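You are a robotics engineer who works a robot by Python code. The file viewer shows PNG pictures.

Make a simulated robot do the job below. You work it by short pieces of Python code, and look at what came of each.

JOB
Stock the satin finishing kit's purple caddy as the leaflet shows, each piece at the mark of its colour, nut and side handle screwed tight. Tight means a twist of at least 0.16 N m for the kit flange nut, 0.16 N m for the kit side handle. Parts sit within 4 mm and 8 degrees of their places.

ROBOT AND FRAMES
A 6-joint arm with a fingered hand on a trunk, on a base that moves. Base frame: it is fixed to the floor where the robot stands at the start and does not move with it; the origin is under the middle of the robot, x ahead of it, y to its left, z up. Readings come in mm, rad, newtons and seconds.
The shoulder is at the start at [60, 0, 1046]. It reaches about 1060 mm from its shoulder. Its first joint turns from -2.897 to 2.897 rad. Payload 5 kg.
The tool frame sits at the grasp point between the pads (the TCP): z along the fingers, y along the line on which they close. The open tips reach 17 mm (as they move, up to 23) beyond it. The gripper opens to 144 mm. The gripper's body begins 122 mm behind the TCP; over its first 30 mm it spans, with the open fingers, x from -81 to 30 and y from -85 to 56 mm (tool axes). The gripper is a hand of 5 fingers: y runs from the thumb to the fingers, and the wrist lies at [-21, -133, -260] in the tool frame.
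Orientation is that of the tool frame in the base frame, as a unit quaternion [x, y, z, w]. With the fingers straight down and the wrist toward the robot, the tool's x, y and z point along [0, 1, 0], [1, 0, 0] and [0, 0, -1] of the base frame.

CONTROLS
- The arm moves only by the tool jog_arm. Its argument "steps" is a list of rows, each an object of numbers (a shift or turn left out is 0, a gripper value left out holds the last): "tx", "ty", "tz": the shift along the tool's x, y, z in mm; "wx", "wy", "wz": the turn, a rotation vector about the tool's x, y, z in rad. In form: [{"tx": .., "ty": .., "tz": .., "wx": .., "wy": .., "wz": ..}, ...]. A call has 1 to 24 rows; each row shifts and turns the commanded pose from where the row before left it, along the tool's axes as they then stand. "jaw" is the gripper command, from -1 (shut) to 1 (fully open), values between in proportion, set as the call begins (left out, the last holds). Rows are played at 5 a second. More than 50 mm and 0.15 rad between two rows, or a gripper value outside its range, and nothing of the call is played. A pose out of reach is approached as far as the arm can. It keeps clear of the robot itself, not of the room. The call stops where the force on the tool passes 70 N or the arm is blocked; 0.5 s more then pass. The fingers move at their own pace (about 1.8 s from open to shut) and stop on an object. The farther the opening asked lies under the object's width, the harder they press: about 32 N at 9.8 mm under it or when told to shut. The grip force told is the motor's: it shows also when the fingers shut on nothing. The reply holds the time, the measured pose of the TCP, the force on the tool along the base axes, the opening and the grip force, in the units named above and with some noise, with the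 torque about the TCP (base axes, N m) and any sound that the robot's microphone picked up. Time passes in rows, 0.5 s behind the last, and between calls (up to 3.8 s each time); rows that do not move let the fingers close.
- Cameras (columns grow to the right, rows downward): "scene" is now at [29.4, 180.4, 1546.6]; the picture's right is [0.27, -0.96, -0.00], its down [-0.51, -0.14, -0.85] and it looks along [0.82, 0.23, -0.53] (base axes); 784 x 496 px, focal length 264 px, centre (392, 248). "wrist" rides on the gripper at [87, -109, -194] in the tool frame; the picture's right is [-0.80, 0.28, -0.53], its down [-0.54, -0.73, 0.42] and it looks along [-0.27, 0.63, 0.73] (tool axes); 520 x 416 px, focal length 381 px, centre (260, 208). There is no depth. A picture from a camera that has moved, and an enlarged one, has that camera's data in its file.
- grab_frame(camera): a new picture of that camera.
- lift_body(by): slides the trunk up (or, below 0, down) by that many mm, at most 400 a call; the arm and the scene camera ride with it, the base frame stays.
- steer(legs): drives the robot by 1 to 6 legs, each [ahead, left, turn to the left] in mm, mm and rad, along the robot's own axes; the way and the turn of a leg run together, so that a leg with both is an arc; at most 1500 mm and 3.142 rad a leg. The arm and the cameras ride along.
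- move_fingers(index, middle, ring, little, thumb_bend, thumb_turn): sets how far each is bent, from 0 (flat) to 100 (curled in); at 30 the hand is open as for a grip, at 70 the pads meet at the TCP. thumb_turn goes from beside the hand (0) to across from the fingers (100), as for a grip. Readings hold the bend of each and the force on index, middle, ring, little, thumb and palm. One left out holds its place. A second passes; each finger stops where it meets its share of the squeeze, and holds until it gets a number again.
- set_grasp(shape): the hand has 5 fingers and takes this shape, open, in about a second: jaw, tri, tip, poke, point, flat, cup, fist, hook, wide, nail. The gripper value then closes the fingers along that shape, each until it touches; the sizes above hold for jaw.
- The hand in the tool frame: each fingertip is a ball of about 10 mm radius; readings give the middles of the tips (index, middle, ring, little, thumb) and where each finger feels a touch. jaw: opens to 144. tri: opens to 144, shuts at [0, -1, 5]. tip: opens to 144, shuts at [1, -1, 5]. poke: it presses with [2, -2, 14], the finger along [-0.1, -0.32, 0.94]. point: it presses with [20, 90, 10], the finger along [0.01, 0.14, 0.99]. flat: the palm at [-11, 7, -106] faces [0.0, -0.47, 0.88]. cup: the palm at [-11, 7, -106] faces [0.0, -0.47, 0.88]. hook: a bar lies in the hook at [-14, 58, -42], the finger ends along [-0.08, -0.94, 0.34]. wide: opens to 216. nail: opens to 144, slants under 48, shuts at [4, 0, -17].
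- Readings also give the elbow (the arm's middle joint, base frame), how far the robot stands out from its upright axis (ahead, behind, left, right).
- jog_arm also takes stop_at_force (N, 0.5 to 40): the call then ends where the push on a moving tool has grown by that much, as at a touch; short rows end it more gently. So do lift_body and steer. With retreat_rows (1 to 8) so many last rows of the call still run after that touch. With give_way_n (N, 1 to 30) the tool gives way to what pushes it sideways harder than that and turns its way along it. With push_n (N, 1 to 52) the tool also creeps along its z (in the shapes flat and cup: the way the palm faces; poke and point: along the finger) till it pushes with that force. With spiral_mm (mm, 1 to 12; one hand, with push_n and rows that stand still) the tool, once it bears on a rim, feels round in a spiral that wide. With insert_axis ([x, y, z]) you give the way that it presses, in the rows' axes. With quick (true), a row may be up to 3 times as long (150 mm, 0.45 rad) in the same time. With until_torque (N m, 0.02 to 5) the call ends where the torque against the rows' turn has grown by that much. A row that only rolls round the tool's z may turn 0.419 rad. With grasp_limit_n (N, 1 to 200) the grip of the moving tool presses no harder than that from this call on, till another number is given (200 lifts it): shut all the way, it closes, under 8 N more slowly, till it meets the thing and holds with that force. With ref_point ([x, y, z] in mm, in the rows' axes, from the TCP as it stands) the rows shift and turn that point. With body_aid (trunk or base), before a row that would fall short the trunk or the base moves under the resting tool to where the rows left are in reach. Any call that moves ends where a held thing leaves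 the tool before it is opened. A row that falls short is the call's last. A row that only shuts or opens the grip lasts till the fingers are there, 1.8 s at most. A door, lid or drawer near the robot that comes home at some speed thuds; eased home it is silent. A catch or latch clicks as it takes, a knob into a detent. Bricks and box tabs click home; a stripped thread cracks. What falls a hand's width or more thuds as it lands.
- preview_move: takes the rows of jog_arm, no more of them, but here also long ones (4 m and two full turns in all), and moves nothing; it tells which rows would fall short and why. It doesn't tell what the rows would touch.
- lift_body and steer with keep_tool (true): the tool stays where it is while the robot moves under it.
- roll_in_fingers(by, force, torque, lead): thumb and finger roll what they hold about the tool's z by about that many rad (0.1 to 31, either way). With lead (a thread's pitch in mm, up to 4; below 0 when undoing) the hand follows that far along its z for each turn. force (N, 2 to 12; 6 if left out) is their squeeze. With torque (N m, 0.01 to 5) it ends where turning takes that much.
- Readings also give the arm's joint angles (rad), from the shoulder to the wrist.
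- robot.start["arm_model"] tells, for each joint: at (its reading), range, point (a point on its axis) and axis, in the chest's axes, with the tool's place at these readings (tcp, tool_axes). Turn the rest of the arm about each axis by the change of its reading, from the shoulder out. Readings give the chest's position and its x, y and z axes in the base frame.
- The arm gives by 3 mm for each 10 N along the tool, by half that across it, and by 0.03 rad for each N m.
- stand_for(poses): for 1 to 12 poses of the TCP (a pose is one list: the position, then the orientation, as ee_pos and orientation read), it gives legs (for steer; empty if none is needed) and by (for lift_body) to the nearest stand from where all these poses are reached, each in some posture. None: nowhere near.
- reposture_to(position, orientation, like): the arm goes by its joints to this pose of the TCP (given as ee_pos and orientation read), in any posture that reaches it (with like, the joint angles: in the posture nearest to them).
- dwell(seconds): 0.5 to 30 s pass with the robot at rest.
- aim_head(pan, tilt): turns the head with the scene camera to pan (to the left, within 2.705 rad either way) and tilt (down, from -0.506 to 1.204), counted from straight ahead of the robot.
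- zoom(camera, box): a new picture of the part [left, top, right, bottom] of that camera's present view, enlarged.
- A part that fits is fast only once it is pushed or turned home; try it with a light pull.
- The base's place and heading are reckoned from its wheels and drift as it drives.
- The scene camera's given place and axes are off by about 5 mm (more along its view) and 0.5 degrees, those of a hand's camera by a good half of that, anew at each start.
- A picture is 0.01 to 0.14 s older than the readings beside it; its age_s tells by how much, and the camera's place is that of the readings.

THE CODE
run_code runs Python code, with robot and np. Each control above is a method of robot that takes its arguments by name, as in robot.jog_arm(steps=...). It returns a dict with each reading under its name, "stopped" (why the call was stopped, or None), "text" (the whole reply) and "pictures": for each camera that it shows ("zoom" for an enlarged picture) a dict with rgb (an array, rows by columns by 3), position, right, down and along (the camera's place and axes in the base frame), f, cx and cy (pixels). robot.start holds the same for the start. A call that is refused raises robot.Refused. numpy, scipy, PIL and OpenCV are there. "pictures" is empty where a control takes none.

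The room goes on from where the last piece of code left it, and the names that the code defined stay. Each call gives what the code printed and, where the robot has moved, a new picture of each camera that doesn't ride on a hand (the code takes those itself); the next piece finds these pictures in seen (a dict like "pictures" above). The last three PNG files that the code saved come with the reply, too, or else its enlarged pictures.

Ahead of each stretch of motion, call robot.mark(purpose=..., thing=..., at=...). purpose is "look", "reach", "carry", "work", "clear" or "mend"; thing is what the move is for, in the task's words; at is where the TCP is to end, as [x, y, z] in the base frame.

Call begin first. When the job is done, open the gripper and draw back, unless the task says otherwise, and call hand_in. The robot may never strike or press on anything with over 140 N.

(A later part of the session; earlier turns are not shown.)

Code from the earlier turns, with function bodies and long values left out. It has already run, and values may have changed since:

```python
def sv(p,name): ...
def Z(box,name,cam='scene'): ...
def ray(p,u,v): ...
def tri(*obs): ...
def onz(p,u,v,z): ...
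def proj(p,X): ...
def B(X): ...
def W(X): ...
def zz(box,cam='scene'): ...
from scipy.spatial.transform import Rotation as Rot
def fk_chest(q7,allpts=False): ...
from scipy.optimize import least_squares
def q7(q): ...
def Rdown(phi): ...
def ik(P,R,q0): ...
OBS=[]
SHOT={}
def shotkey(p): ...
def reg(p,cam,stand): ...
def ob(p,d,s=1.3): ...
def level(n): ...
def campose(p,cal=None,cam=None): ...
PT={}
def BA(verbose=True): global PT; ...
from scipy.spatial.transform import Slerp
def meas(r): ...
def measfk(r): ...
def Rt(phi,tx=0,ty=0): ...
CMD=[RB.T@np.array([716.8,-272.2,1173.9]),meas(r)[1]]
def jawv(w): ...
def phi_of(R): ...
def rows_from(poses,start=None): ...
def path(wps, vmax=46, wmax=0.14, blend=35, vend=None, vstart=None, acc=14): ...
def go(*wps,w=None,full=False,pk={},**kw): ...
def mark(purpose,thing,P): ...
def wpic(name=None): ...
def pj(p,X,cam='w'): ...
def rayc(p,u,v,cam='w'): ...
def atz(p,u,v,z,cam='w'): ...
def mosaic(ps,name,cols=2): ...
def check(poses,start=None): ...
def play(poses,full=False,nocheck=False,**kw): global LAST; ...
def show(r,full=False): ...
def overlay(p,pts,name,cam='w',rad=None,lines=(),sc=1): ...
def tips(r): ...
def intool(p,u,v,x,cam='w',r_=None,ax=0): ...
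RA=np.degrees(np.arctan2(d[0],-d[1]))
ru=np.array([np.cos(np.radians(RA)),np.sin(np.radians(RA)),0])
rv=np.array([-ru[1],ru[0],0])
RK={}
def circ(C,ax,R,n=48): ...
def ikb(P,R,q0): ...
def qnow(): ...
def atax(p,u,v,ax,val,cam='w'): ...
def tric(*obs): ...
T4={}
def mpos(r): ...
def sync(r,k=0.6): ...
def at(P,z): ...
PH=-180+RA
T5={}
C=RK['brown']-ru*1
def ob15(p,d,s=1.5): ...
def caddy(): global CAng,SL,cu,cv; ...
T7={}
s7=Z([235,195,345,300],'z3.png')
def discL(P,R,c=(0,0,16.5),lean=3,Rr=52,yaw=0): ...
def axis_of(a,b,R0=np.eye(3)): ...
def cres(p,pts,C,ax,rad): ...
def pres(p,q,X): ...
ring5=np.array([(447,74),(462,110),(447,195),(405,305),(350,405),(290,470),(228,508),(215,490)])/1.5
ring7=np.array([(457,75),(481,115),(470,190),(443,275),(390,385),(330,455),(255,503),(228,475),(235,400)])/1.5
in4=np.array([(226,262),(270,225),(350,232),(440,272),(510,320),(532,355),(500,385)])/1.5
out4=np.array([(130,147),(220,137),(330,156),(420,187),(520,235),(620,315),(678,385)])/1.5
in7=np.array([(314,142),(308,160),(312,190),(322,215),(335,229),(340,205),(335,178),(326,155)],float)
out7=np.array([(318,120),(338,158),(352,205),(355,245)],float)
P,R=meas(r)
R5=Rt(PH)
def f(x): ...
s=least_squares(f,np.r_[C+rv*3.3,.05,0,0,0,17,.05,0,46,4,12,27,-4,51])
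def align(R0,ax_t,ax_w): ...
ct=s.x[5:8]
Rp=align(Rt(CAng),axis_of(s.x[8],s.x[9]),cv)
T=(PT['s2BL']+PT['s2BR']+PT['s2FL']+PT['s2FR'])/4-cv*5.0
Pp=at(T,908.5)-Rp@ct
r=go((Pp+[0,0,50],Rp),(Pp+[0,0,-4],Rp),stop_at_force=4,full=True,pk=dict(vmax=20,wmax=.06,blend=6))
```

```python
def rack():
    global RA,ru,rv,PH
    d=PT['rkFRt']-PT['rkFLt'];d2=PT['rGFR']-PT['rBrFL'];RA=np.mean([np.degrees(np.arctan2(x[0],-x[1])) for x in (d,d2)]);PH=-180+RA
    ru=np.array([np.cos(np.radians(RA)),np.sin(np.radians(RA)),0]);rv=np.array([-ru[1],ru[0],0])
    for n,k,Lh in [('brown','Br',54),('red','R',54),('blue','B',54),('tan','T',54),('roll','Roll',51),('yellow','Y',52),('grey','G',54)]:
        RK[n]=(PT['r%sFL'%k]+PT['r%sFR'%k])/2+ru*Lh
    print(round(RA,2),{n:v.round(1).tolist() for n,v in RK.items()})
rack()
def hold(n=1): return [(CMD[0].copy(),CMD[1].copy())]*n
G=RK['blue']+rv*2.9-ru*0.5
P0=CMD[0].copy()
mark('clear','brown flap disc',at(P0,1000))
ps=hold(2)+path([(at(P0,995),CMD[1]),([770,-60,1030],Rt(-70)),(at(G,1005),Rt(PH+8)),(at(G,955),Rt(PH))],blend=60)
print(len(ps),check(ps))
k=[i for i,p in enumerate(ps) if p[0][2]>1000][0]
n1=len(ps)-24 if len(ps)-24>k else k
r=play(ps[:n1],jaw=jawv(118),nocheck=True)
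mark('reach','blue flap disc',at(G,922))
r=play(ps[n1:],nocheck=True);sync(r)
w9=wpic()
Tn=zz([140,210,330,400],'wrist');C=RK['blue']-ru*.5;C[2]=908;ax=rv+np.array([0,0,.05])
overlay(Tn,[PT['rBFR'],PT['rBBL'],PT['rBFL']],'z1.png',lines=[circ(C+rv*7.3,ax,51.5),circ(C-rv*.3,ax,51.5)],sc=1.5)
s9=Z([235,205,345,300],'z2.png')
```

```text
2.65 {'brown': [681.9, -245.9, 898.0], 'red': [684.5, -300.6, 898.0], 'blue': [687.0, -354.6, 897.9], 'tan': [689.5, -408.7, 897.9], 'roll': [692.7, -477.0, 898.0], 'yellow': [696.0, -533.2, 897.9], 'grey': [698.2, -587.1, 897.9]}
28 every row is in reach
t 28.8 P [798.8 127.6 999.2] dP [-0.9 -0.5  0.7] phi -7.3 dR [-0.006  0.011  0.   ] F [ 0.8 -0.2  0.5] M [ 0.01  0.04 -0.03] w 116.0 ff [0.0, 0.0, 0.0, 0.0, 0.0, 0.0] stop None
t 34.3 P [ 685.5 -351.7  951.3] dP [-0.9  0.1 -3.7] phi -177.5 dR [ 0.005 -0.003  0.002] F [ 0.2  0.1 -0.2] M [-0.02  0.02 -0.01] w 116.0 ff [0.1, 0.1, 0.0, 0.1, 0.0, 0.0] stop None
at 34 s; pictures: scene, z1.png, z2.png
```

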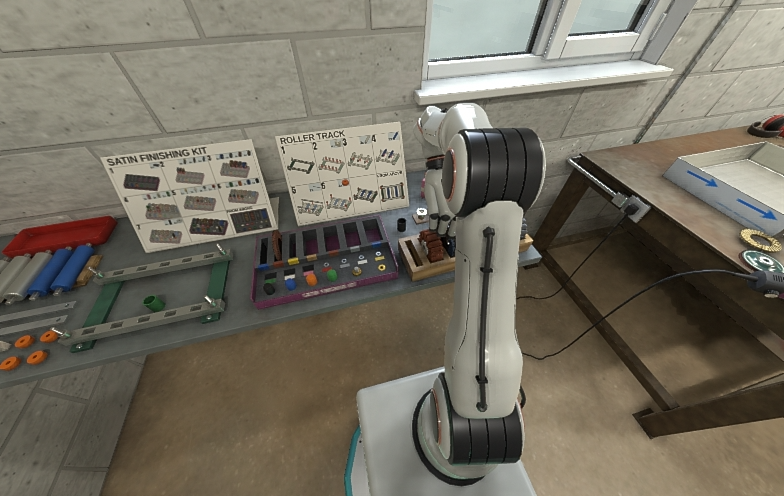

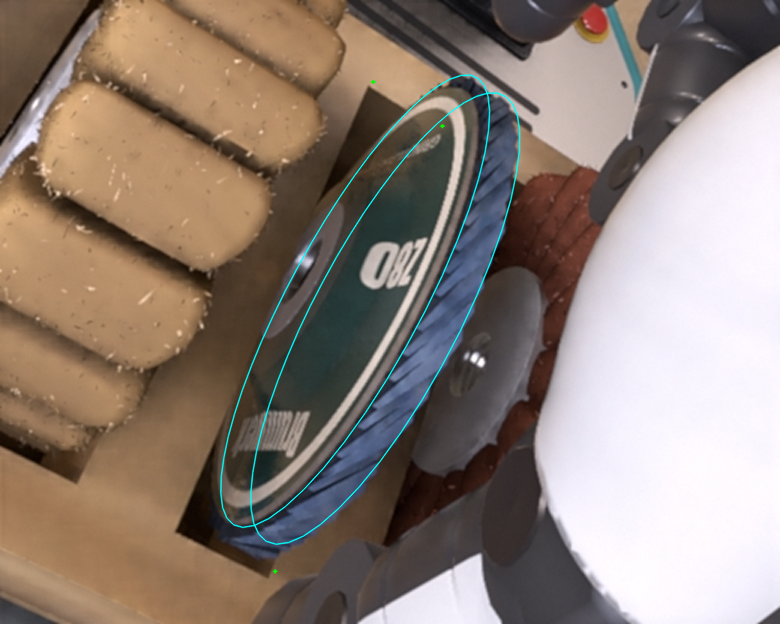

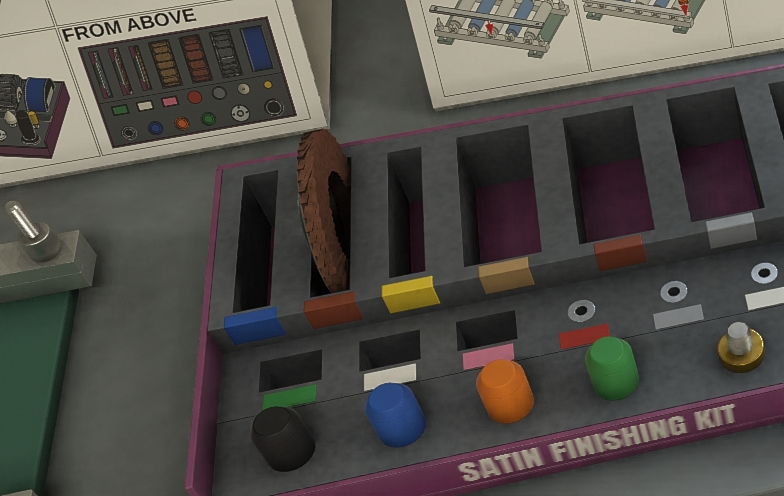

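```python
print(mpos(r)-CMD[0]);sync(r,0.5)
ob15(Tn,dict(rBFR=(368,86),rBBL=(271,577),rBBR=(175,531)));OBS.pop()
r=go((at(G,922),Rt(PH)),stop_at_force=6,pk=dict(vmax=20,wmax=.06))
assert not r['stopped']
r=robot.jog_arm(steps=[{}]*2,jaw=jawv(85),grasp_limit_n=9);LAST=r;show(r,True)
wg=zz([160,210,330,400],'wrist');rg=r
T=(PT['s1BL']+PT['s1BR']+PT['s1FL']+PT['s1FR'])/4-cv*4.6
mark('carry','blue flap disc',at(T,924))
assert r['finger forces'][0]>4
r=go((at(G,1025),Rt(PH)),([700,-280,1045],Rt(-150)),([790,100,1040],Rt(-30)),(at(T,988),Rt(CAng,0,2.3)),full=True,pk=dict(blend=50));sync(r)
wh=zz([160,210,330,400],'wrist');reg(wh,'w',1);sh=Z([235,195,345,300],'z3.png')
overlay(wg,[],'z1.png',lines=discL(*meas(rg),(-.3,0,14),2.3),sc=1.5)
_=overlay(wh,[PT[n] for n in ['cadBL','s1BL','s1BR','s1FL','s1FR']],'z2.png',lines=discL(*meas(r),(-.3,0,14),2.3),sc=1.5)
```

```text
[-0.09327547  0.14495774 -1.53572797]
t 36.0 P [ 684.5 -351.8  921.5] dP [-1.9 -0.1 -0.5] phi -177.5 dR [ 0.002 -0.004  0.002] F [-0.6 -0.7  0.6] M [ 0.03 -0.03 -0.02] w 116.0 ff [0.0, 0.0, 0.1, 0.1, 0.1, 0.1] stop None
t 37.5 P [ 684.8 -351.9  921.5] dP [-1.6 -0.2 -0.5] phi -177.6 dR [ 0.002 -0.004  0.004] F [-0.4  0.9 -0.1] M [0.   0.01 0.01] w 99.8 ff [8.0, 0.0, 0.0, 0.0, 7.9, 0.0] stop None
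   ['mean force: [0.0, -0.04, 0.34]', 'touch: [[-0.6, 51.5, 6.2], -, -, -, [0.8, -52.6, 3.7]]']
  tips [[0.3, 58.7, 6.4], [-11.8, -5.9, -79.7], [-35.3, -8.8, -88.5], [-50.4, -10.0, -96.6], [-0.6, -61.3, 4.6]] bend [42.0, 99.0, 100.0, 100.0, 42.0, 99.0] q [0.213, 0.534, 0.0, 1.497, -0.906, 2.154, 2.15] trunk [-455.0, 135.0]
t 40.8 P [ 741.7  -97.8 1044.5] dP [-1.6 -0.8  1.9] phi -92.2 dR [-0.004 -0.001  0.   ] F [ 0.8  0.  -0.3] M [ 0.   -0.02  0.02] w 102.4 ff [7.8, 0.0, 0.0, 0.1, 7.7, 0.0] stop None
   ['touch: [[-0.6, 52.1, 6.0], -, -, -, [0.2, -52.4, 4.5]]']
  tips [[0.3, 58.7, 6.4], [-12.3, -3.4, -82.6], [-35.4, -6.9, -93.3], [-51.8, -7.4, -99.6], [-0.8, -62.6, 4.3]] bend [42.0, 100.0, 100.0, 100.0, 42.0, 99.0] q [-0.445, 0.283, 0.0, 1.555, -1.225, 1.991, 1.449] trunk [-455.0, 135.0]
t 44.3 P [803.1 193.7 987.6] dP [-0.6  1.1 -0.4] phi 0.0 dR [-0.001  0.001  0.001] F [ 0.   0.5 -0.6] M [-0.01 -0.02  0.  ] w 92.7 ff [8.6, 0.0, 0.0, 0.0, 8.5, 0.1] stop None
   ['touch: [[0.6, 52.2, 6.9], -, -, -, [0.4, -53.6, 4.5]]']
  tips [[0.6, 55.6, 5.4], [-12.3, -3.4, -82.6], [-35.4, -6.9, -93.3], [-51.8, -7.4, -99.6], [0.2, -58.6, 4.0]] bend [44.0, 100.0, 100.0, 100.0, 44.0, 99.0] q [-0.689, 0.367, 0.0, 1.578, -0.78, 0.845, 0.806] trunk [-455.0, 135.0]
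at 44 s; pictures: scene, z3.png, z1.png, z2.png
```

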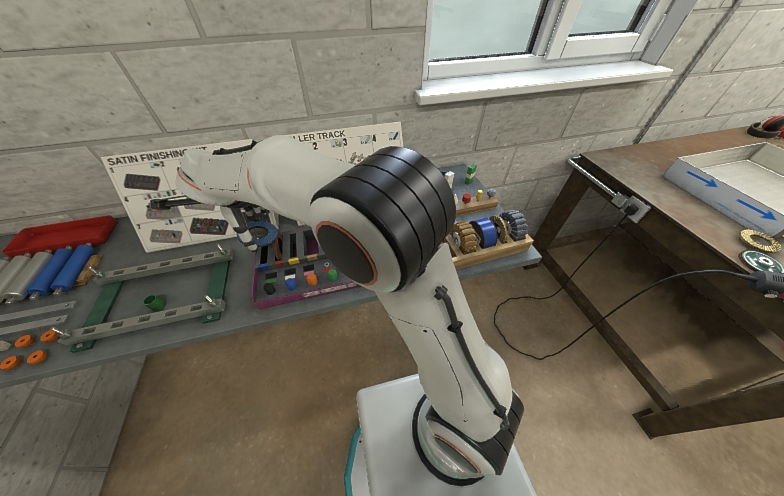

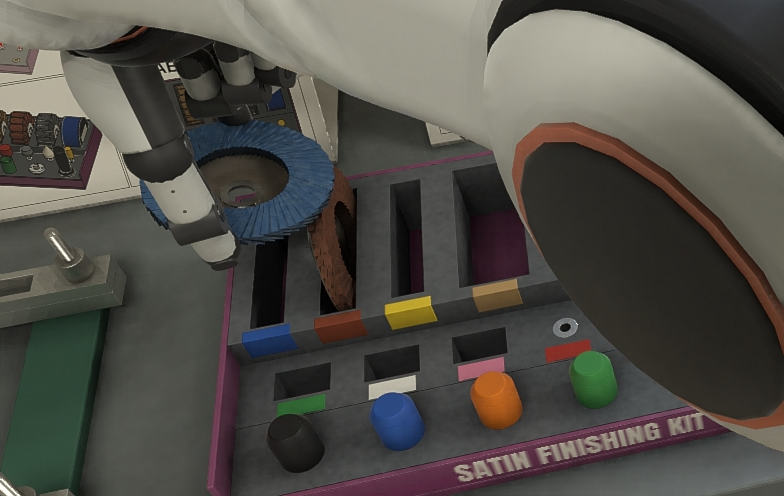

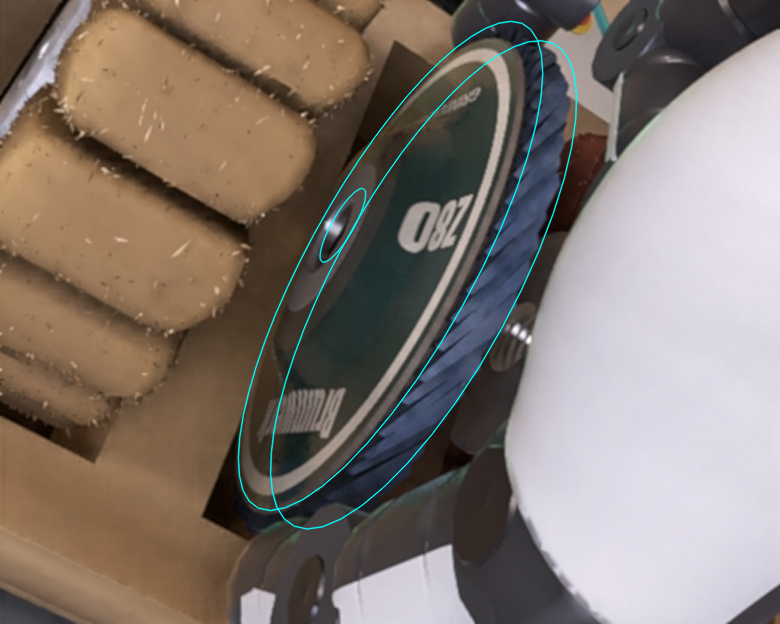

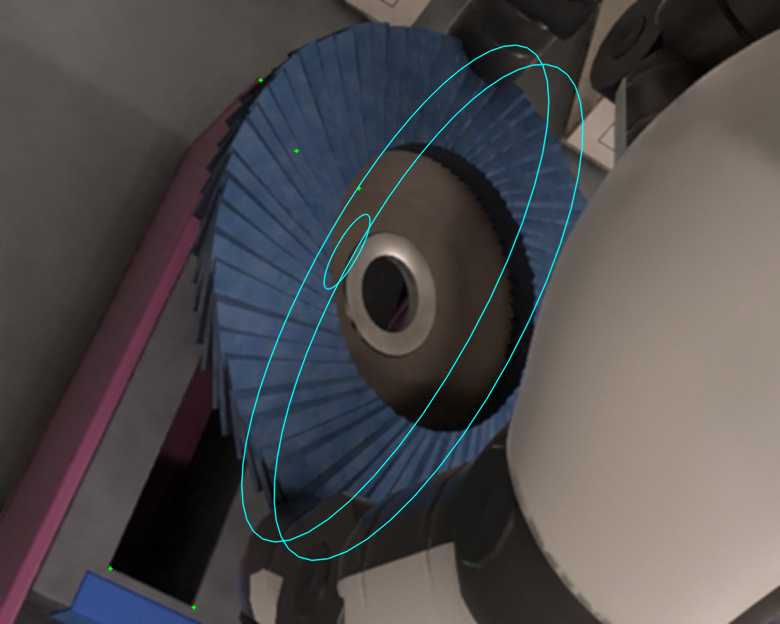

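```python
reg(sh,'s',1)
inw=np.array([(405,145),(460,160),(510,215),(533,280),(500,405),(450,430),(385,405),(345,330),(338,260),(362,178)])/1.5
outw=np.array([(400,24),(330,38),(275,80),(232,150),(215,250),(218,350),(245,440),(280,490),(470,55),(530,105),(585,195)])/1.5
ins=np.array([(240,148),(275,157),(289,178),(275,198),(240,208),(210,158)],float)
outs=np.array([(250,124),(305,137),(332,170),(322,208),(280,231),(240,238),(190,132)],float)
P,R=meas(r)
def f(x):
    C7=P+R@x[0:3];a7=axis_of(x[3],x[4],R);io,ho=x[5:7]
    return np.r_[cres(wh,inw,C7+a7*io,a7,27),cres(wh,outw,C7-a7*3.8,a7,50.5),cres(sh,ins,C7+a7*io,a7,27),cres(sh,outs,C7-a7*3.8,a7,50.5),pres(wh,np.array([387,293])/1.5,C7+a7*ho),pres(sh,(240,195),C7+a7*ho)]
s=least_squares(f,[-5,0,12,1.2,0,-4,10]);print(s.x.round(2),np.abs(s.fun).max(),np.degrees(s.x[3:5]))
ax=axis_of(s.x[3],s.x[4]);print('axis tool',ax,'world',R@ax,'centre',P+R@s.x[:3])
for t in r['fingertips'][0:5:4]:
    d=np.array(t)-s.x[:3];print('axial',d@ax,'radial',np.linalg.norm(d-ax*(d@ax)),d-ax*(d@ax))
wi=Z([130,190,330,400],'z1.png','wrist'); si=Z([235,200,305,270],'z2.png')
```

```text
[-4.12  1.17 13.05  1.36  0.02 -4.85 10.15] 2.117024052457003 [78.16365     1.33910256]
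axis tool [0.2049211  0.01676601 0.97863489] world [ 0.01768328  0.24546971 -0.96924296] centre [804.32743643 190.09570532 974.39533229]
axial -5.60391508057093 radial 54.87845025833228 [ 5.86375718 54.52143456 -2.16190374]
axial -8.970650626966671 radial 59.93943664427962 [  6.15367232 -59.62211872  -0.26709887]
at 44 s; pictures: z1.png, z2.png
```

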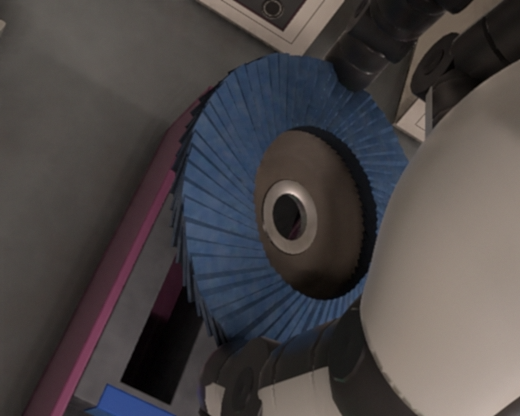

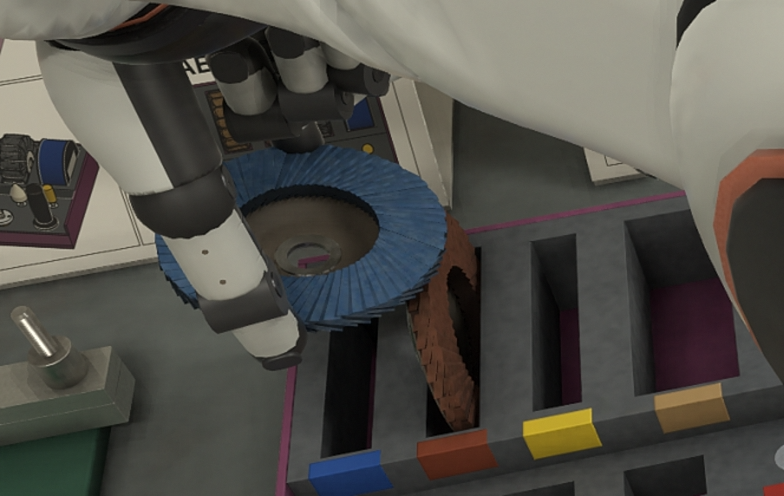

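```python
def Rroll(deg,phi=None): return Rot.from_rotvec(cu*np.radians(deg)).as_matrix()@Rt(CAng if phi is None else phi)
print((Rroll(32)).round(2))
U1=SL[1][0]-1.0
mark('mend','blue flap disc',[U1,232,968])
r=go(([U1,216,991],Rroll(2)),([U1,233,968],Rroll(32)),full=True,pk=dict(vmax=22,wmax=.09,blend=15));sync(r)
wi=Z([130,190,330,400],'z1.png','wrist');si=Z([215,195,315,290],'z2.png');reg(wi,'w',1);reg(si,'s',1)
```

```text
[[-0.    1.   -0.  ]
 [ 0.85  0.    0.53]
 [ 0.53  0.   -0.85]]
t 46.4 P [801.8 232.6 967.6] dP [-1.4 -0.4 -0.4] phi 0.5 dR [ 0.005 -0.001 -0.005] F [ 0.1  0.8 -1.3] M [ 0.    0.01 -0.02] w 92.7 ff [8.8, 0.1, 0.1, 0.0, 8.7, 0.0] stop None
   ['touch: [[0.6, 51.6, 6.2], -, -, -, [0.1, -52.9, 4.0]]']
  tips [[0.6, 55.6, 5.4], [-12.3, -3.4, -82.6], [-35.4, -6.9, -93.3], [-51.8, -7.4, -99.6], [0.2, -58.6, 4.0]] bend [44.0, 100.0, 100.0, 100.0, 44.0, 99.0] q [-0.56, 0.312, 0.0, 1.838, 0.251, 0.199, 0.408] trunk [-455.0, 135.0]
at 46 s; pictures: scene, z1.png, z2.png
```

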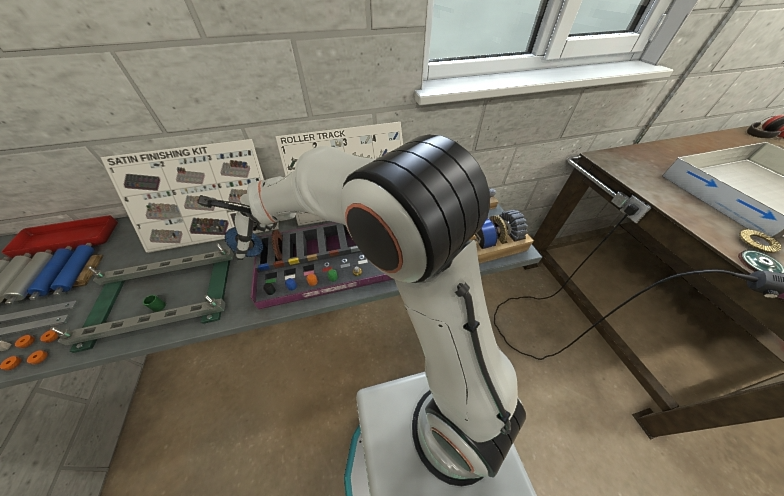

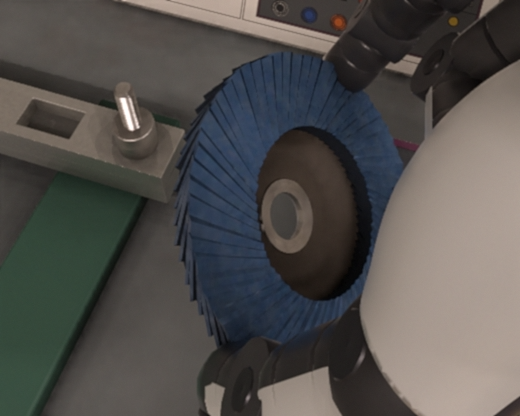

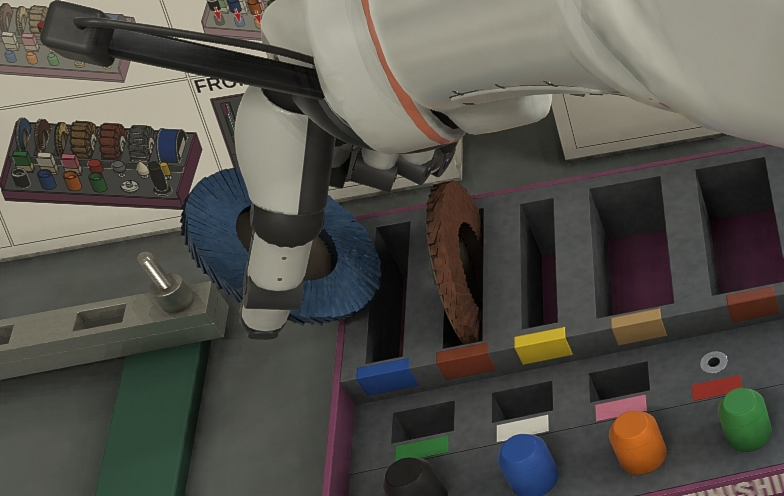

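```python
VW=PT['cadBL'][1];print('wall',VW)
mark('mend','blue flap disc',[U1,VW-0.5,951])
r=go(([U1,VW+38,962],Rroll(32)),([U1,VW+39,940],Rroll(32)),([U1,VW+29,943],Rroll(25)),([U1,VW+15,948],Rroll(14)),([U1,VW+0.5,951],Rroll(0)),full=True,stop_at_force=5,pk=dict(vmax=12,wmax=.06,blend=8))
if not r['stopped']: sync(r)
wi=zz([130,190,330,400],'wrist');sv(wi,'z1.png');si=Z([215,195,315,290],'z2.png');reg(wi,'w',1);reg(si,'s',1)
```

```text
wall 223.82773041624853
t 50.6 P [802.4 224.  951.2] dP [-0.8 -0.3  0.2] phi -0.1 dR [ 0.004 -0.001  0.003] F [-0.2  0.8 -0.6] M [-0.03 -0.02 -0.01] w 72.6 ff [0.0, 0.0, 0.1, 0.1, 0.0, 0.1] stop None
  tips [[1.8, 44.4, 6.2], [-12.3, -3.4, -82.6], [-35.4, -6.9, -93.3], [-51.8, -7.4, -99.6], [0.7, -46.1, 3.9]] bend [50.0, 100.0, 100.0, 100.0, 49.0, 99.0] q [-0.742, 0.473, 0.0, 1.51, -0.853, 0.876, 0.876] trunk [-455.0, 135.0]
at 51 s; pictures: scene, z1.png, z2.png
```

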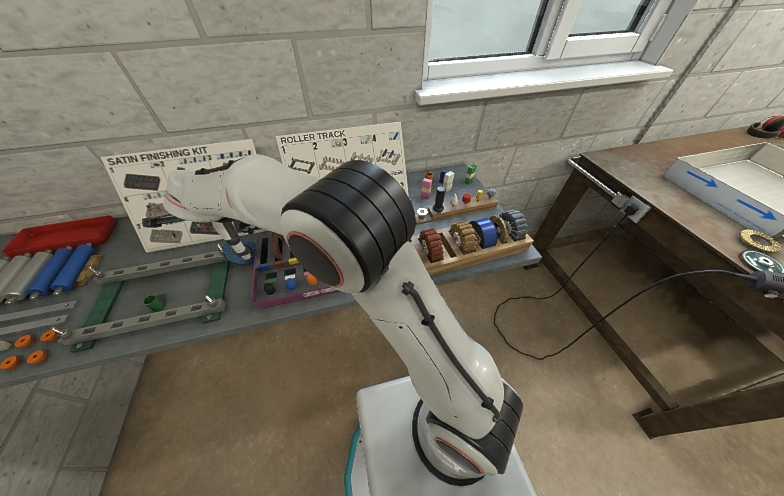

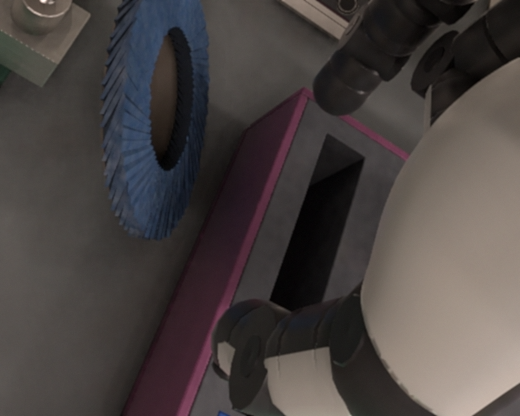

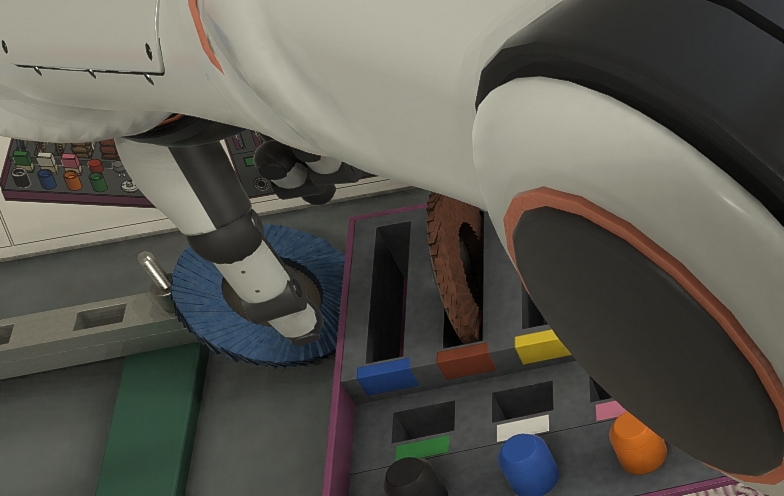

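```python
wi=wpic();wi=zz([60,110,300,360],'wrist');sv(wi,'z1.png');si=Z([200,205,290,290],'z2.png');reg(wi,'w',1);reg(si,'s',1)
sj=Z([150,180,330,330],'z3.png')
print(seen['scene']['age_s'],wi['age_s'])
```

```text
0.038 0.023
at 51 s; pictures: z1.png, z2.png, z3.png
```

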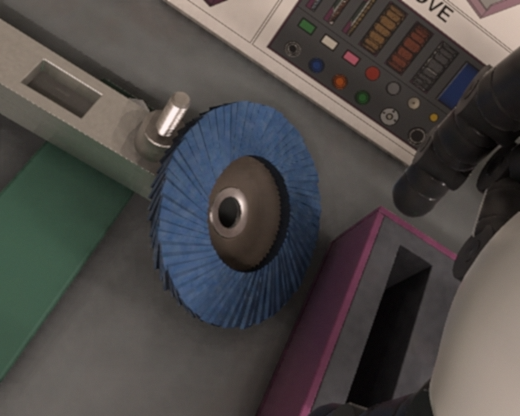

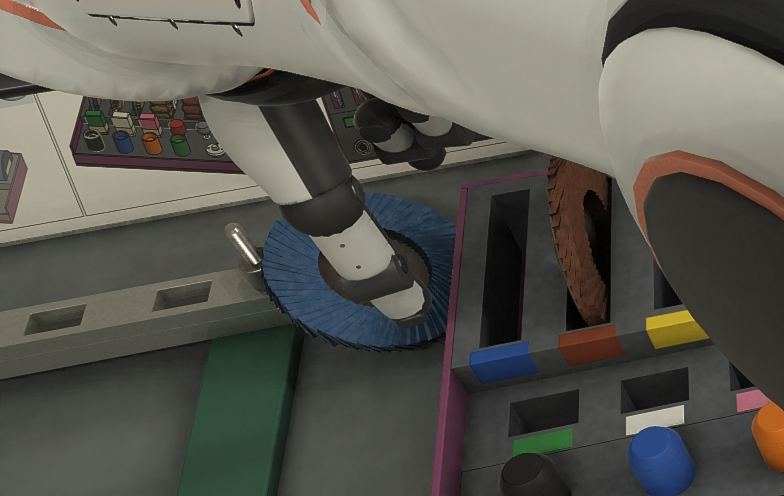

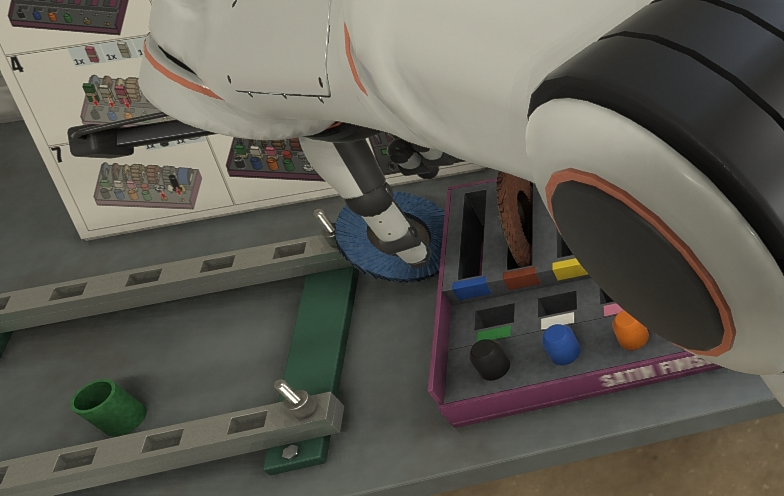

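```python
inw=np.array([(252,155),(278,172),(289,210),(279,250),(250,271),(222,256),(209,215),(222,172)],float)
outw=np.array([(245,101),(290,120),(315,170),(320,230),(300,285),(255,321),(215,320),(180,292),(161,235),(163,185),(190,130)],float)
outs=np.array([(385,194),(430,204),(290,212),(266,245),(268,285),(305,322),(360,342),(420,343)],float);ins=np.array([(318,262),(400,234),(425,252),(430,275)],float)
R0=Rt(0)
def f(x):
    C7=x[0:3];a7=axis_of(x[3],x[4],R0);io,ho=x[5:7]
    return np.r_[cres(wi,inw,C7+a7*io,a7,27),cres(wi,outw,C7-a7*3.8,a7,50.8),cres(si,ins,C7+a7*io,a7,27),cres(si,outs,C7-a7*3.8,a7,50.8),pres(wi,(230,211),C7+a7*ho),(ho-10.5)*.5,(io+4.5)]
s=least_squares(f,[840,270,880,1.1,0,-4,10]);print(s.x.round(2),np.abs(s.fun).max())
Cd=s.x[:3];ad=axis_of(s.x[3],s.x[4],R0);print(Cd,ad,'tilt',np.degrees(np.arccos(-ad[2])))
low=min(circ(Cd+ad*4,ad,51),key=lambda p:p[2]);print('lowest',low)
L=[circ(Cd+ad*3.8,ad,51),circ(Cd-ad*3.8,ad,51)]
pts=[PT[n] for n in ['cadBL','s1BL','s1BR','s1FL','s1FR','s2FL','b1BL','b1FR']]
overlay(wi,pts,'z1.png',lines=L,sc=1.5);overlay(si,pts,'z2.png','s',lines=L)
print('post top',tric((wi,181,99),(si,233,228)),'rail',atz(wi,60,60,880),'leaflet edge',atz(wi,170,4,848),atz(wi,400,156,848),atz(sj,84,240,848,'s'))
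print('frame strip',atz(sj,357,268,856,'s'),atz(sj,326,462,856,'s'),'rail corner',atz(wi,152,200,858))
```

```text
[843.12 276.67 879.3    1.01   0.12  -4.06  10.53] 2.6390610458306734
[843.12271259 276.66712228 879.2993498 ] [ 0.10069288  0.52431352 -0.84555087] tilt 32.268994683417006
lowest [835.3924437  236.41517415 848.68850835]
post top (array([846.7, 327.7, 924. ]), [0.3, 0.3]) rail [859.7 381.1 880. ] leaflet edge [950.3 368.3 848. ] [954.1 203.2 848. ] [949.  598.7 848. ]
frame strip [832.4 322.7 856. ] [623.8 319.6 856. ] rail corner [834.9 315.  858. ]
at 51 s; pictures: z1.png, z2.png
```

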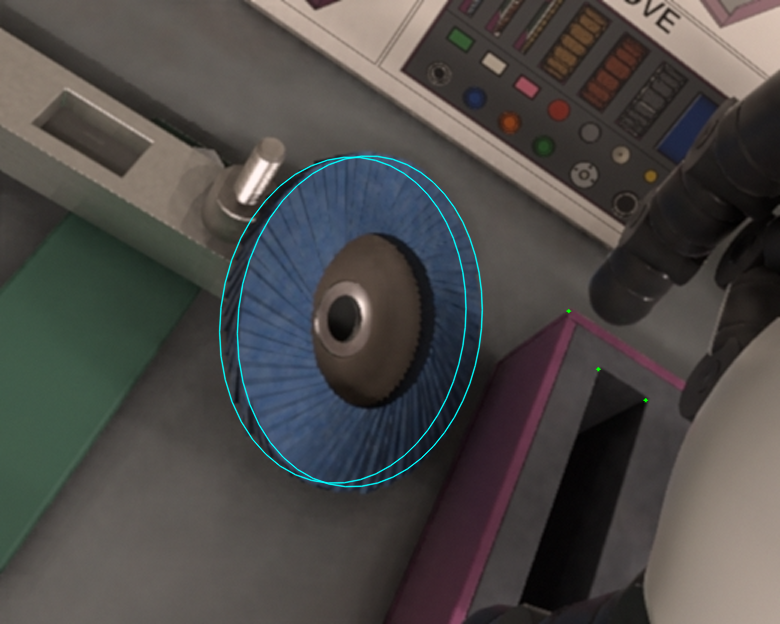

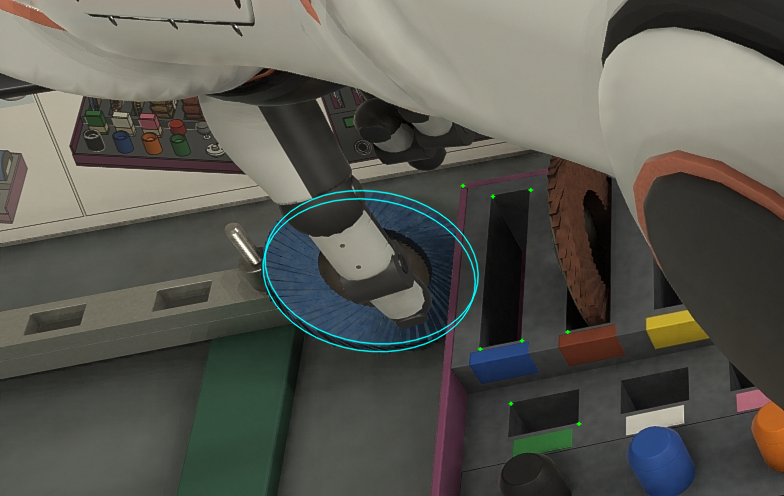

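```python
ad=ad/np.linalg.norm(ad);hh=np.cross(ad,[0,0,1.]);hh/=np.linalg.norm(hh);hh*=np.sign(hh[0]);Rin=np.array([ad,hh,np.cross(ad,hh)]).T;print(Rin.round(2))
post=[np.array([846.7,327.7,z]) for z in (900,912,924)]
def segd(p,a,b):
    a=np.array(a,float);b=np.array(b,float);t=np.clip((p-a)@(b-a)/((b-a)@(b-a)),0,1);return np.linalg.norm(p-a-t*(b-a))
segs=[((-12,-6,-67),(-13,5,-48)),((-13,5,-48),(-15,35,-42)),((0,70,6),(3,72,-40)),((3,72,-40),(12,45,-95)),((0,-70,4),(0,-60,-70))]
for gam in (15,20,25,30,35):
  for psi in (-10,0,10,15,20,25):
    Rg=Rin@Rot.from_rotvec([np.radians(psi),0,0]).as_matrix()
    gp=Cd+Rg@[0,0,-5]
    Rg=Rg@Rot.from_rotvec([0,np.radians(gam),0]).as_matrix()
    if (Rg@[0,0,-1])[2]<(Rin@[0,0,-1])[2]*np.cos(np.radians(psi)): Rg=Rin@Rot.from_rotvec([np.radians(psi),0,0]).as_matrix()@Rot.from_rotvec([0,-np.radians(gam),0]).as_matrix()
    Pg=gp-Rg@[0,0,5]
    q,e=ikb(Pg,Rg,qnow())
    cl=min(segd(Rg.T@(p-Pg),*sg) for p in post for sg in segs)-15
    print(gam,psi,'err %.0f'%e,q.round(2),'cam',(Pg+Rg@[87,-109,-194]).round(0),'thumb',(Pg+Rg@[0,-70,4]).round(0),'index',(Pg+Rg@[0,70,6]).round(0),'post clr %.0f'%cl)
```

```text
[[ 0.1   0.98 -0.16]
 [ 0.52 -0.19 -0.83]
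 [-0.85  0.   -0.53]]
15 -10 err 15 [-0.96  1.42  0.21 -1.64  1.93  0.14] cam [735. 485. 957.] thumb [773. 285. 876.] index [913. 277. 888.] post clr 4
15 0 err 38 [-0.93  1.4   0.21 -1.58  1.98  0.14] cam [774. 497. 969.] thumb [775. 295. 883.] index [913. 267. 881.] post clr 4
15 10 err 60 [-0.9   1.37  0.21 -1.52  2.04  0.15] cam [816. 502. 977.] thumb [779. 304. 889.] index [910. 257. 875.] post clr 8
15 15 err 71 [-0.88  1.36  0.21 -1.48  2.07  0.16] cam [837. 503. 980.] thumb [782. 309. 892.] index [908. 252. 871.] post clr 12
15 20 err 81 [-0.86  1.35  0.21 -1.45  2.1   0.17] cam [858. 501. 982.] thumb [785. 313. 895.] index [906. 247. 868.] post clr 17
15 25 err 91 [-0.84  1.35  0.21 -1.41  2.13  0.18] cam [880. 498. 983.] thumb [789. 317. 898.] index [903. 243. 865.] post clr 14
20 -10 err 6 [-0.95  1.4   0.21 -1.58  1.91  0.18] cam [733. 477. 974.] thumb [773. 284. 876.] index [913. 277. 888.] post clr 9
20 0 err 29 [-0.92  1.38  0.21 -1.52  1.96  0.18] cam [773. 489. 986.] thumb [775. 295. 883.] index [913. 267. 881.] post clr 9
20 10 err 50 [-0.89  1.36  0.21 -1.46  2.02  0.2 ] cam [815. 494. 994.] thumb [779. 304. 889.] index [910. 257. 875.] post clr 13
20 15 err 61 [-0.87  1.35  0.21 -1.43  2.05  0.21] cam [836. 494. 997.] thumb [782. 309. 892.] index [908. 252. 871.] post clr 16
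20 20 err 71 [-0.85  1.34  0.21 -1.4   2.08  0.23] cam [858. 493. 999.] thumb [785. 313. 895.] index [906. 247. 868.] post clr 20
20 25 err 80 [-0.83  1.34  0.21 -1.36  2.11  0.24] cam [ 879.  490. 1000.] thumb [789. 317. 898.] index [903. 243. 865.] post clr 15
25 -10 err 0 [-0.93  1.25  0.45 -1.47  1.77  0.36] cam [731. 467. 990.] thumb [773. 284. 876.] index [913. 277. 888.] post clr 14
25 0 err 19 [-0.9   1.37  0.21 -1.46  1.94  0.23] cam [ 771.  479. 1002.] thumb [775. 295. 883.] index [913. 267. 881.] post clr 14
25 10 err 40 [-0.87  1.35  0.21 -1.41  2.    0.25] cam [ 813.  484. 1011.] thumb [779. 304. 889.] index [910. 257. 875.] post clr 17
25 15 err 50 [-0.85  1.34  0.21 -1.38  2.03  0.27] cam [ 834.  485. 1013.] thumb [782. 309. 892.] index [908. 252. 871.] post clr 20
25 20 err 60 [-0.84  1.33  0.21 -1.35  2.06  0.28] cam [ 856.  483. 1015.] thumb [785. 313. 895.] index [906. 248. 868.] post clr 22
25 25 err 69 [-0.82  1.33  0.21 -1.31  2.1   0.3 ] cam [ 877.  480. 1016.] thumb [789. 317. 898.] index [903. 243. 865.] post clr 17
30 -10 err 0 [-0.92  1.11  0.69 -1.37  1.6   0.54] cam [ 729.  456. 1006.] thumb [773. 284. 876.] index [913. 278. 888.] post clr 20
30 0 err 9 [-0.89  1.36  0.21 -1.41  1.92  0.27] cam [ 769.  468. 1018.] thumb [775. 294. 883.] index [913. 267. 881.] post clr 20
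30 10 err 30 [-0.86  1.34  0.21 -1.36  1.98  0.3 ] cam [ 811.  473. 1026.] thumb [779. 304. 889.] index [910. 257. 875.] post clr 22
30 15 err 39 [-0.84  1.33  0.21 -1.33  2.01  0.32] cam [ 832.  474. 1029.] thumb [782. 309. 892.] index [908. 252. 871.] post clr 24
30 20 err 49 [-0.82  1.33  0.21 -1.3   2.04  0.33] cam [ 853.  472. 1030.] thumb [785. 313. 895.] index [906. 248. 868.] post clr 24
30 25 err 58 [-0.8   1.32  0.21 -1.27  2.07  0.36] cam [ 875.  469. 1031.] thumb [789. 317. 898.] index [903. 243. 865.] post clr 19
35 -10 err 0 [-0.9   1.01  0.85 -1.29  1.46  0.68] cam [ 727.  444. 1020.] thumb [773. 284. 876.] index [913. 278. 888.] post clr 25
35 0 err 0 [-0.87  1.26  0.35 -1.32  1.82  0.39] cam [ 767.  456. 1032.] thumb [775. 294. 883.] index [913. 267. 881.] post clr 25
35 10 err 19 [-0.84  1.33  0.21 -1.3   1.96  0.34] cam [ 808.  461. 1040.] thumb [779. 304. 889.] index [910. 257. 875.] post clr 27
35 15 err 28 [-0.83  1.32  0.21 -1.28  1.99  0.36] cam [ 829.  462. 1043.] thumb [782. 309. 892.] index [908. 252. 871.] post clr 29
35 20 err 38 [-0.81  1.32  0.21 -1.25  2.02  0.39] cam [ 850.  460. 1045.] thumb [785. 313. 895.] index [906. 248. 868.] post clr 26
35 25 err 46 [-0.79  1.31  0.21 -1.22  2.05  0.41] cam [ 871.  458. 1046.] thumb [789. 317. 898.] index [903. 243. 865.] post clr 22
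at 51 s; pictures: none, as the robot has not moved
```

```python
Rg=Rin@Rot.from_rotvec([np.radians(-20),0,0]).as_matrix();gp=Cd+Rg@[0,0,-4]
Rg1=Rg@Rot.from_rotvec([0,np.radians(20),0]).as_matrix();Rg2=Rg@Rot.from_rotvec([0,np.radians(-20),0]).as_matrix()
Rg=Rg1 if Rg1[2,2]<Rg2[2,2] else Rg2
Pg=gp-Rg@[0,0,5.2];print(Pg,Rg.T@ad,ikb(Pg,Rg,qnow()))
for pt in [(30,-85,-122),(30,56,-122),(15,-70,-70),(10,-70,-20),(87,-109,-194),(10,80,-35),(25,65,-95),(0,-70,4),(0,70,6)]: print(pt,(Pg+Rg@pt).round(0))
print([ (Rg.T@(p-Pg)).round(0) for p in post],min(segd(Rg.T@(p-Pg),*sg) for p in post for sg in segs)-15)
Pa=Pg-Rg[:,2]*42
mark('mend','blue flap disc',Pg)
r=go(([815,275,962],Slerp([0,1],Rot.from_matrix([CMD[1],Rg]))(.6).as_matrix()),(Pa,Rg),w=122,full=True,pk=dict(blend=40,vmax=35));sync(r)
wi=zz([100,150,360,400],'wrist');si=Z([190,195,300,295],'z2.png');reg(wi,'w',1)
_=overlay(wi,[],'z1.png',lines=L,sc=1.5)
```

```text
[841.29050916 283.24189475 885.26144763] [0.93969262 0.         0.34202014] (array([-0.97071305,  1.11434598,  0.78221343, -1.56521011,  1.58674928,  0.54194151]), np.float64(2.8034588430770825e-08))
(30, -85, -122) [734. 373. 944.]
(30, 56, -122) [871. 388. 970.]
(15, -70, -70) [759. 331. 916.]
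(10, -70, -20) [769. 296. 881.]
(87, -109, -194) [697. 459. 959.]
(10, 80, -35) [912. 321. 920.]
(25, 65, -95) [886. 368. 954.]
(0, -70, 4) [774. 273. 869.]
(0, 70, 6) [911. 287. 893.]
[array([ 26.,  13., -37.]), array([ 18.,  15., -47.]), array([ 11.,  17., -56.])] 11.334597658534495
t 53.1 P [833.2 309.3 916.5] dP [ 0.7  0.3 -0.7] phi 6.2 dR [-0.001  0.004  0.002] F [ 0.7 -0.4  0.4] M [ 0.   -0.02 -0.04] w 122.7 ff [0.1, 0.1, 0.1, 0.1, 0.1, 0.0] stop None
  tips [[0.8, 71.2, 5.9], [-11.9, -4.7, -66.9], [-34.9, -10.3, -78.1], [-50.0, -10.9, -87.9], [0.5, -71.8, 3.5]] bend [35.0, 93.0, 95.0, 96.0, 36.0, 98.0] q [-0.998, 1.176, 0.0, 0.583, -1.583, 1.7, 0.389] trunk [-455.0, 135.0]
at 53 s; pictures: scene, z2.png, z1.png
```

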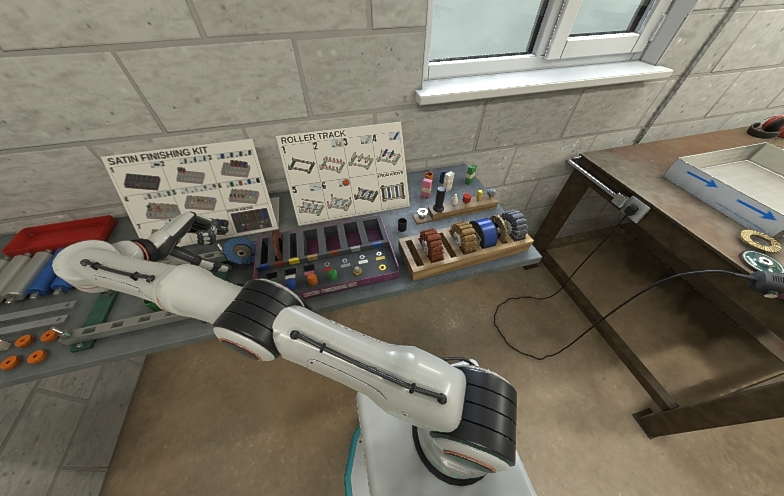

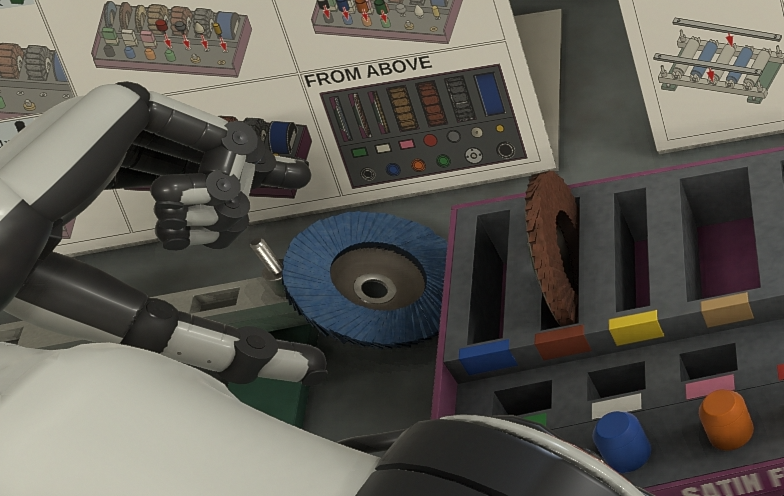

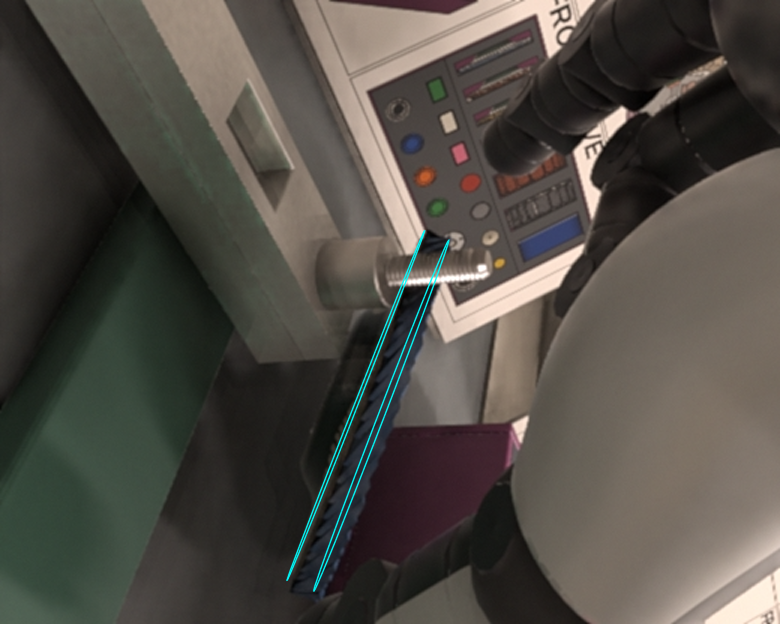

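```python
wi0=[o for o in [zz]] 
reg(si,'s',1)
e1=np.array([(428,335),(405,385),(385,440),(355,520),(330,585),(449,245)])/1.5;e2=np.array([(398,305),(375,365),(345,435),(320,500),(296,570)])/1.5
outs=np.array([(365,211),(410,217),(440,232),(320,221),(292,245),(285,275),(300,310),(340,335),(390,342),(430,332)],float);ins=np.array([(375,242),(410,250),(427,275),(412,303),(380,310),(345,296),(330,270),(345,250)],float)
def f(x):
    C7=x[0:3];a7=axis_of(x[3],x[4],R0);io,ho=x[5:7]
    return np.r_[cres(wi,e1,C7-a7*3.8,a7,51.5),cres(wi,e2,C7+a7*3.8,a7,51.5),cres(si,ins,C7+a7*io,a7,27),cres(si,outs,C7-a7*3.8,a7,50.8),pres(si,(374,288),C7+a7*ho),(ho-10.5)*.5,(io+4.5),(C7-Cd)*.7]
s=least_squares(f,s.x);print(s.x.round(2),np.abs(s.fun).max())
Cd2=s.x[:3];ad2=axis_of(s.x[3],s.x[4],R0)
Rg=align(Rg,Rg.T@ad,ad2);up=-(Rg[:,2]-ad2*(Rg[:,2]@ad2));up/=np.linalg.norm(up);Pg=Cd2+up*4-Rg@[0,0,5.2];print(Pg,Rg.T@ad2)
r=go((Pg,Rg),stop_at_force=4,full=True,pk=dict(vmax=20,wmax=.06))
if not r['stopped']:
    r=robot.jog_arm(steps=[{}]*2,jaw=jawv(85),grasp_limit_n=12);LAST=r;show(r,True)
wi=zz([100,150,360,400],'wrist');si=Z([190,195,300,295],'z2.png');reg(wi,'w',1);reg(si,'s',1)
_=overlay(wi,tips(r)[0:5:4],'z1.png',lines=[circ(Cd2+ad2*3.8,ad2,51),circ(Cd2-ad2*3.8,ad2,51)],sc=1.5)
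```

```text
[841.48 275.63 880.12   1.     0.12  -4.03  10.97] 2.2663365935485045
[839.64462213 282.12443018 886.17563474] [0.93969262 0.         0.34202014]
t 55.1 P [839.6 281.8 886.4] dP [-0.1 -0.3  0.2] phi 6.1 dR [-0.003 -0.005  0.006] F [ 0.7 -0.7 -0.3] M [0.01 0.04 0.03] w 122.7 ff [0.0, 0.1, 0.0, 0.0, 0.0, 0.0] stop None
  tips [[0.8, 71.2, 5.9], [-11.9, -4.7, -66.9], [-34.9, -10.3, -78.1], [-50.0, -10.9, -87.9], [0.5, -71.8, 3.5]] bend [35.0, 93.0, 95.0, 96.0, 36.0, 98.0] q [-0.969, 1.091, 0.0, 0.815, -1.56, 1.571, 0.565] trunk [-455.0, 135.0]
t 56.6 P [839.4 282.2 885.9] dP [-0.2  0.1 -0.3] phi 6.1 dR [-0.003 -0.005  0.006] F [-0.3 -0.5  1.3] M [ 0.01 -0.01  0.01] w 102.2 ff [10.6, 0.0, 0.0, 0.0, 10.5, 0.0] stop None
   ['mean force: [-0.08, 0.09, -0.27]', 'touch: [[0.1, 51.8, 6.6], -, -, -, [-0.7, -51.9, 4.0]]']
  tips [[-0.4, 59.0, 5.9], [-11.5, -4.7, -78.4], [-34.4, -10.0, -87.7], [-50.8, -8.9, -96.0], [0.3, -60.7, 4.7]] bend [42.0, 98.0, 100.0, 100.0, 42.0, 99.0] q [-0.969, 1.093, 0.0, 0.813, -1.56, 1.571, 0.565] trunk [-455.0, 135.0]
at 57 s; pictures: scene, z2.png, z1.png
```

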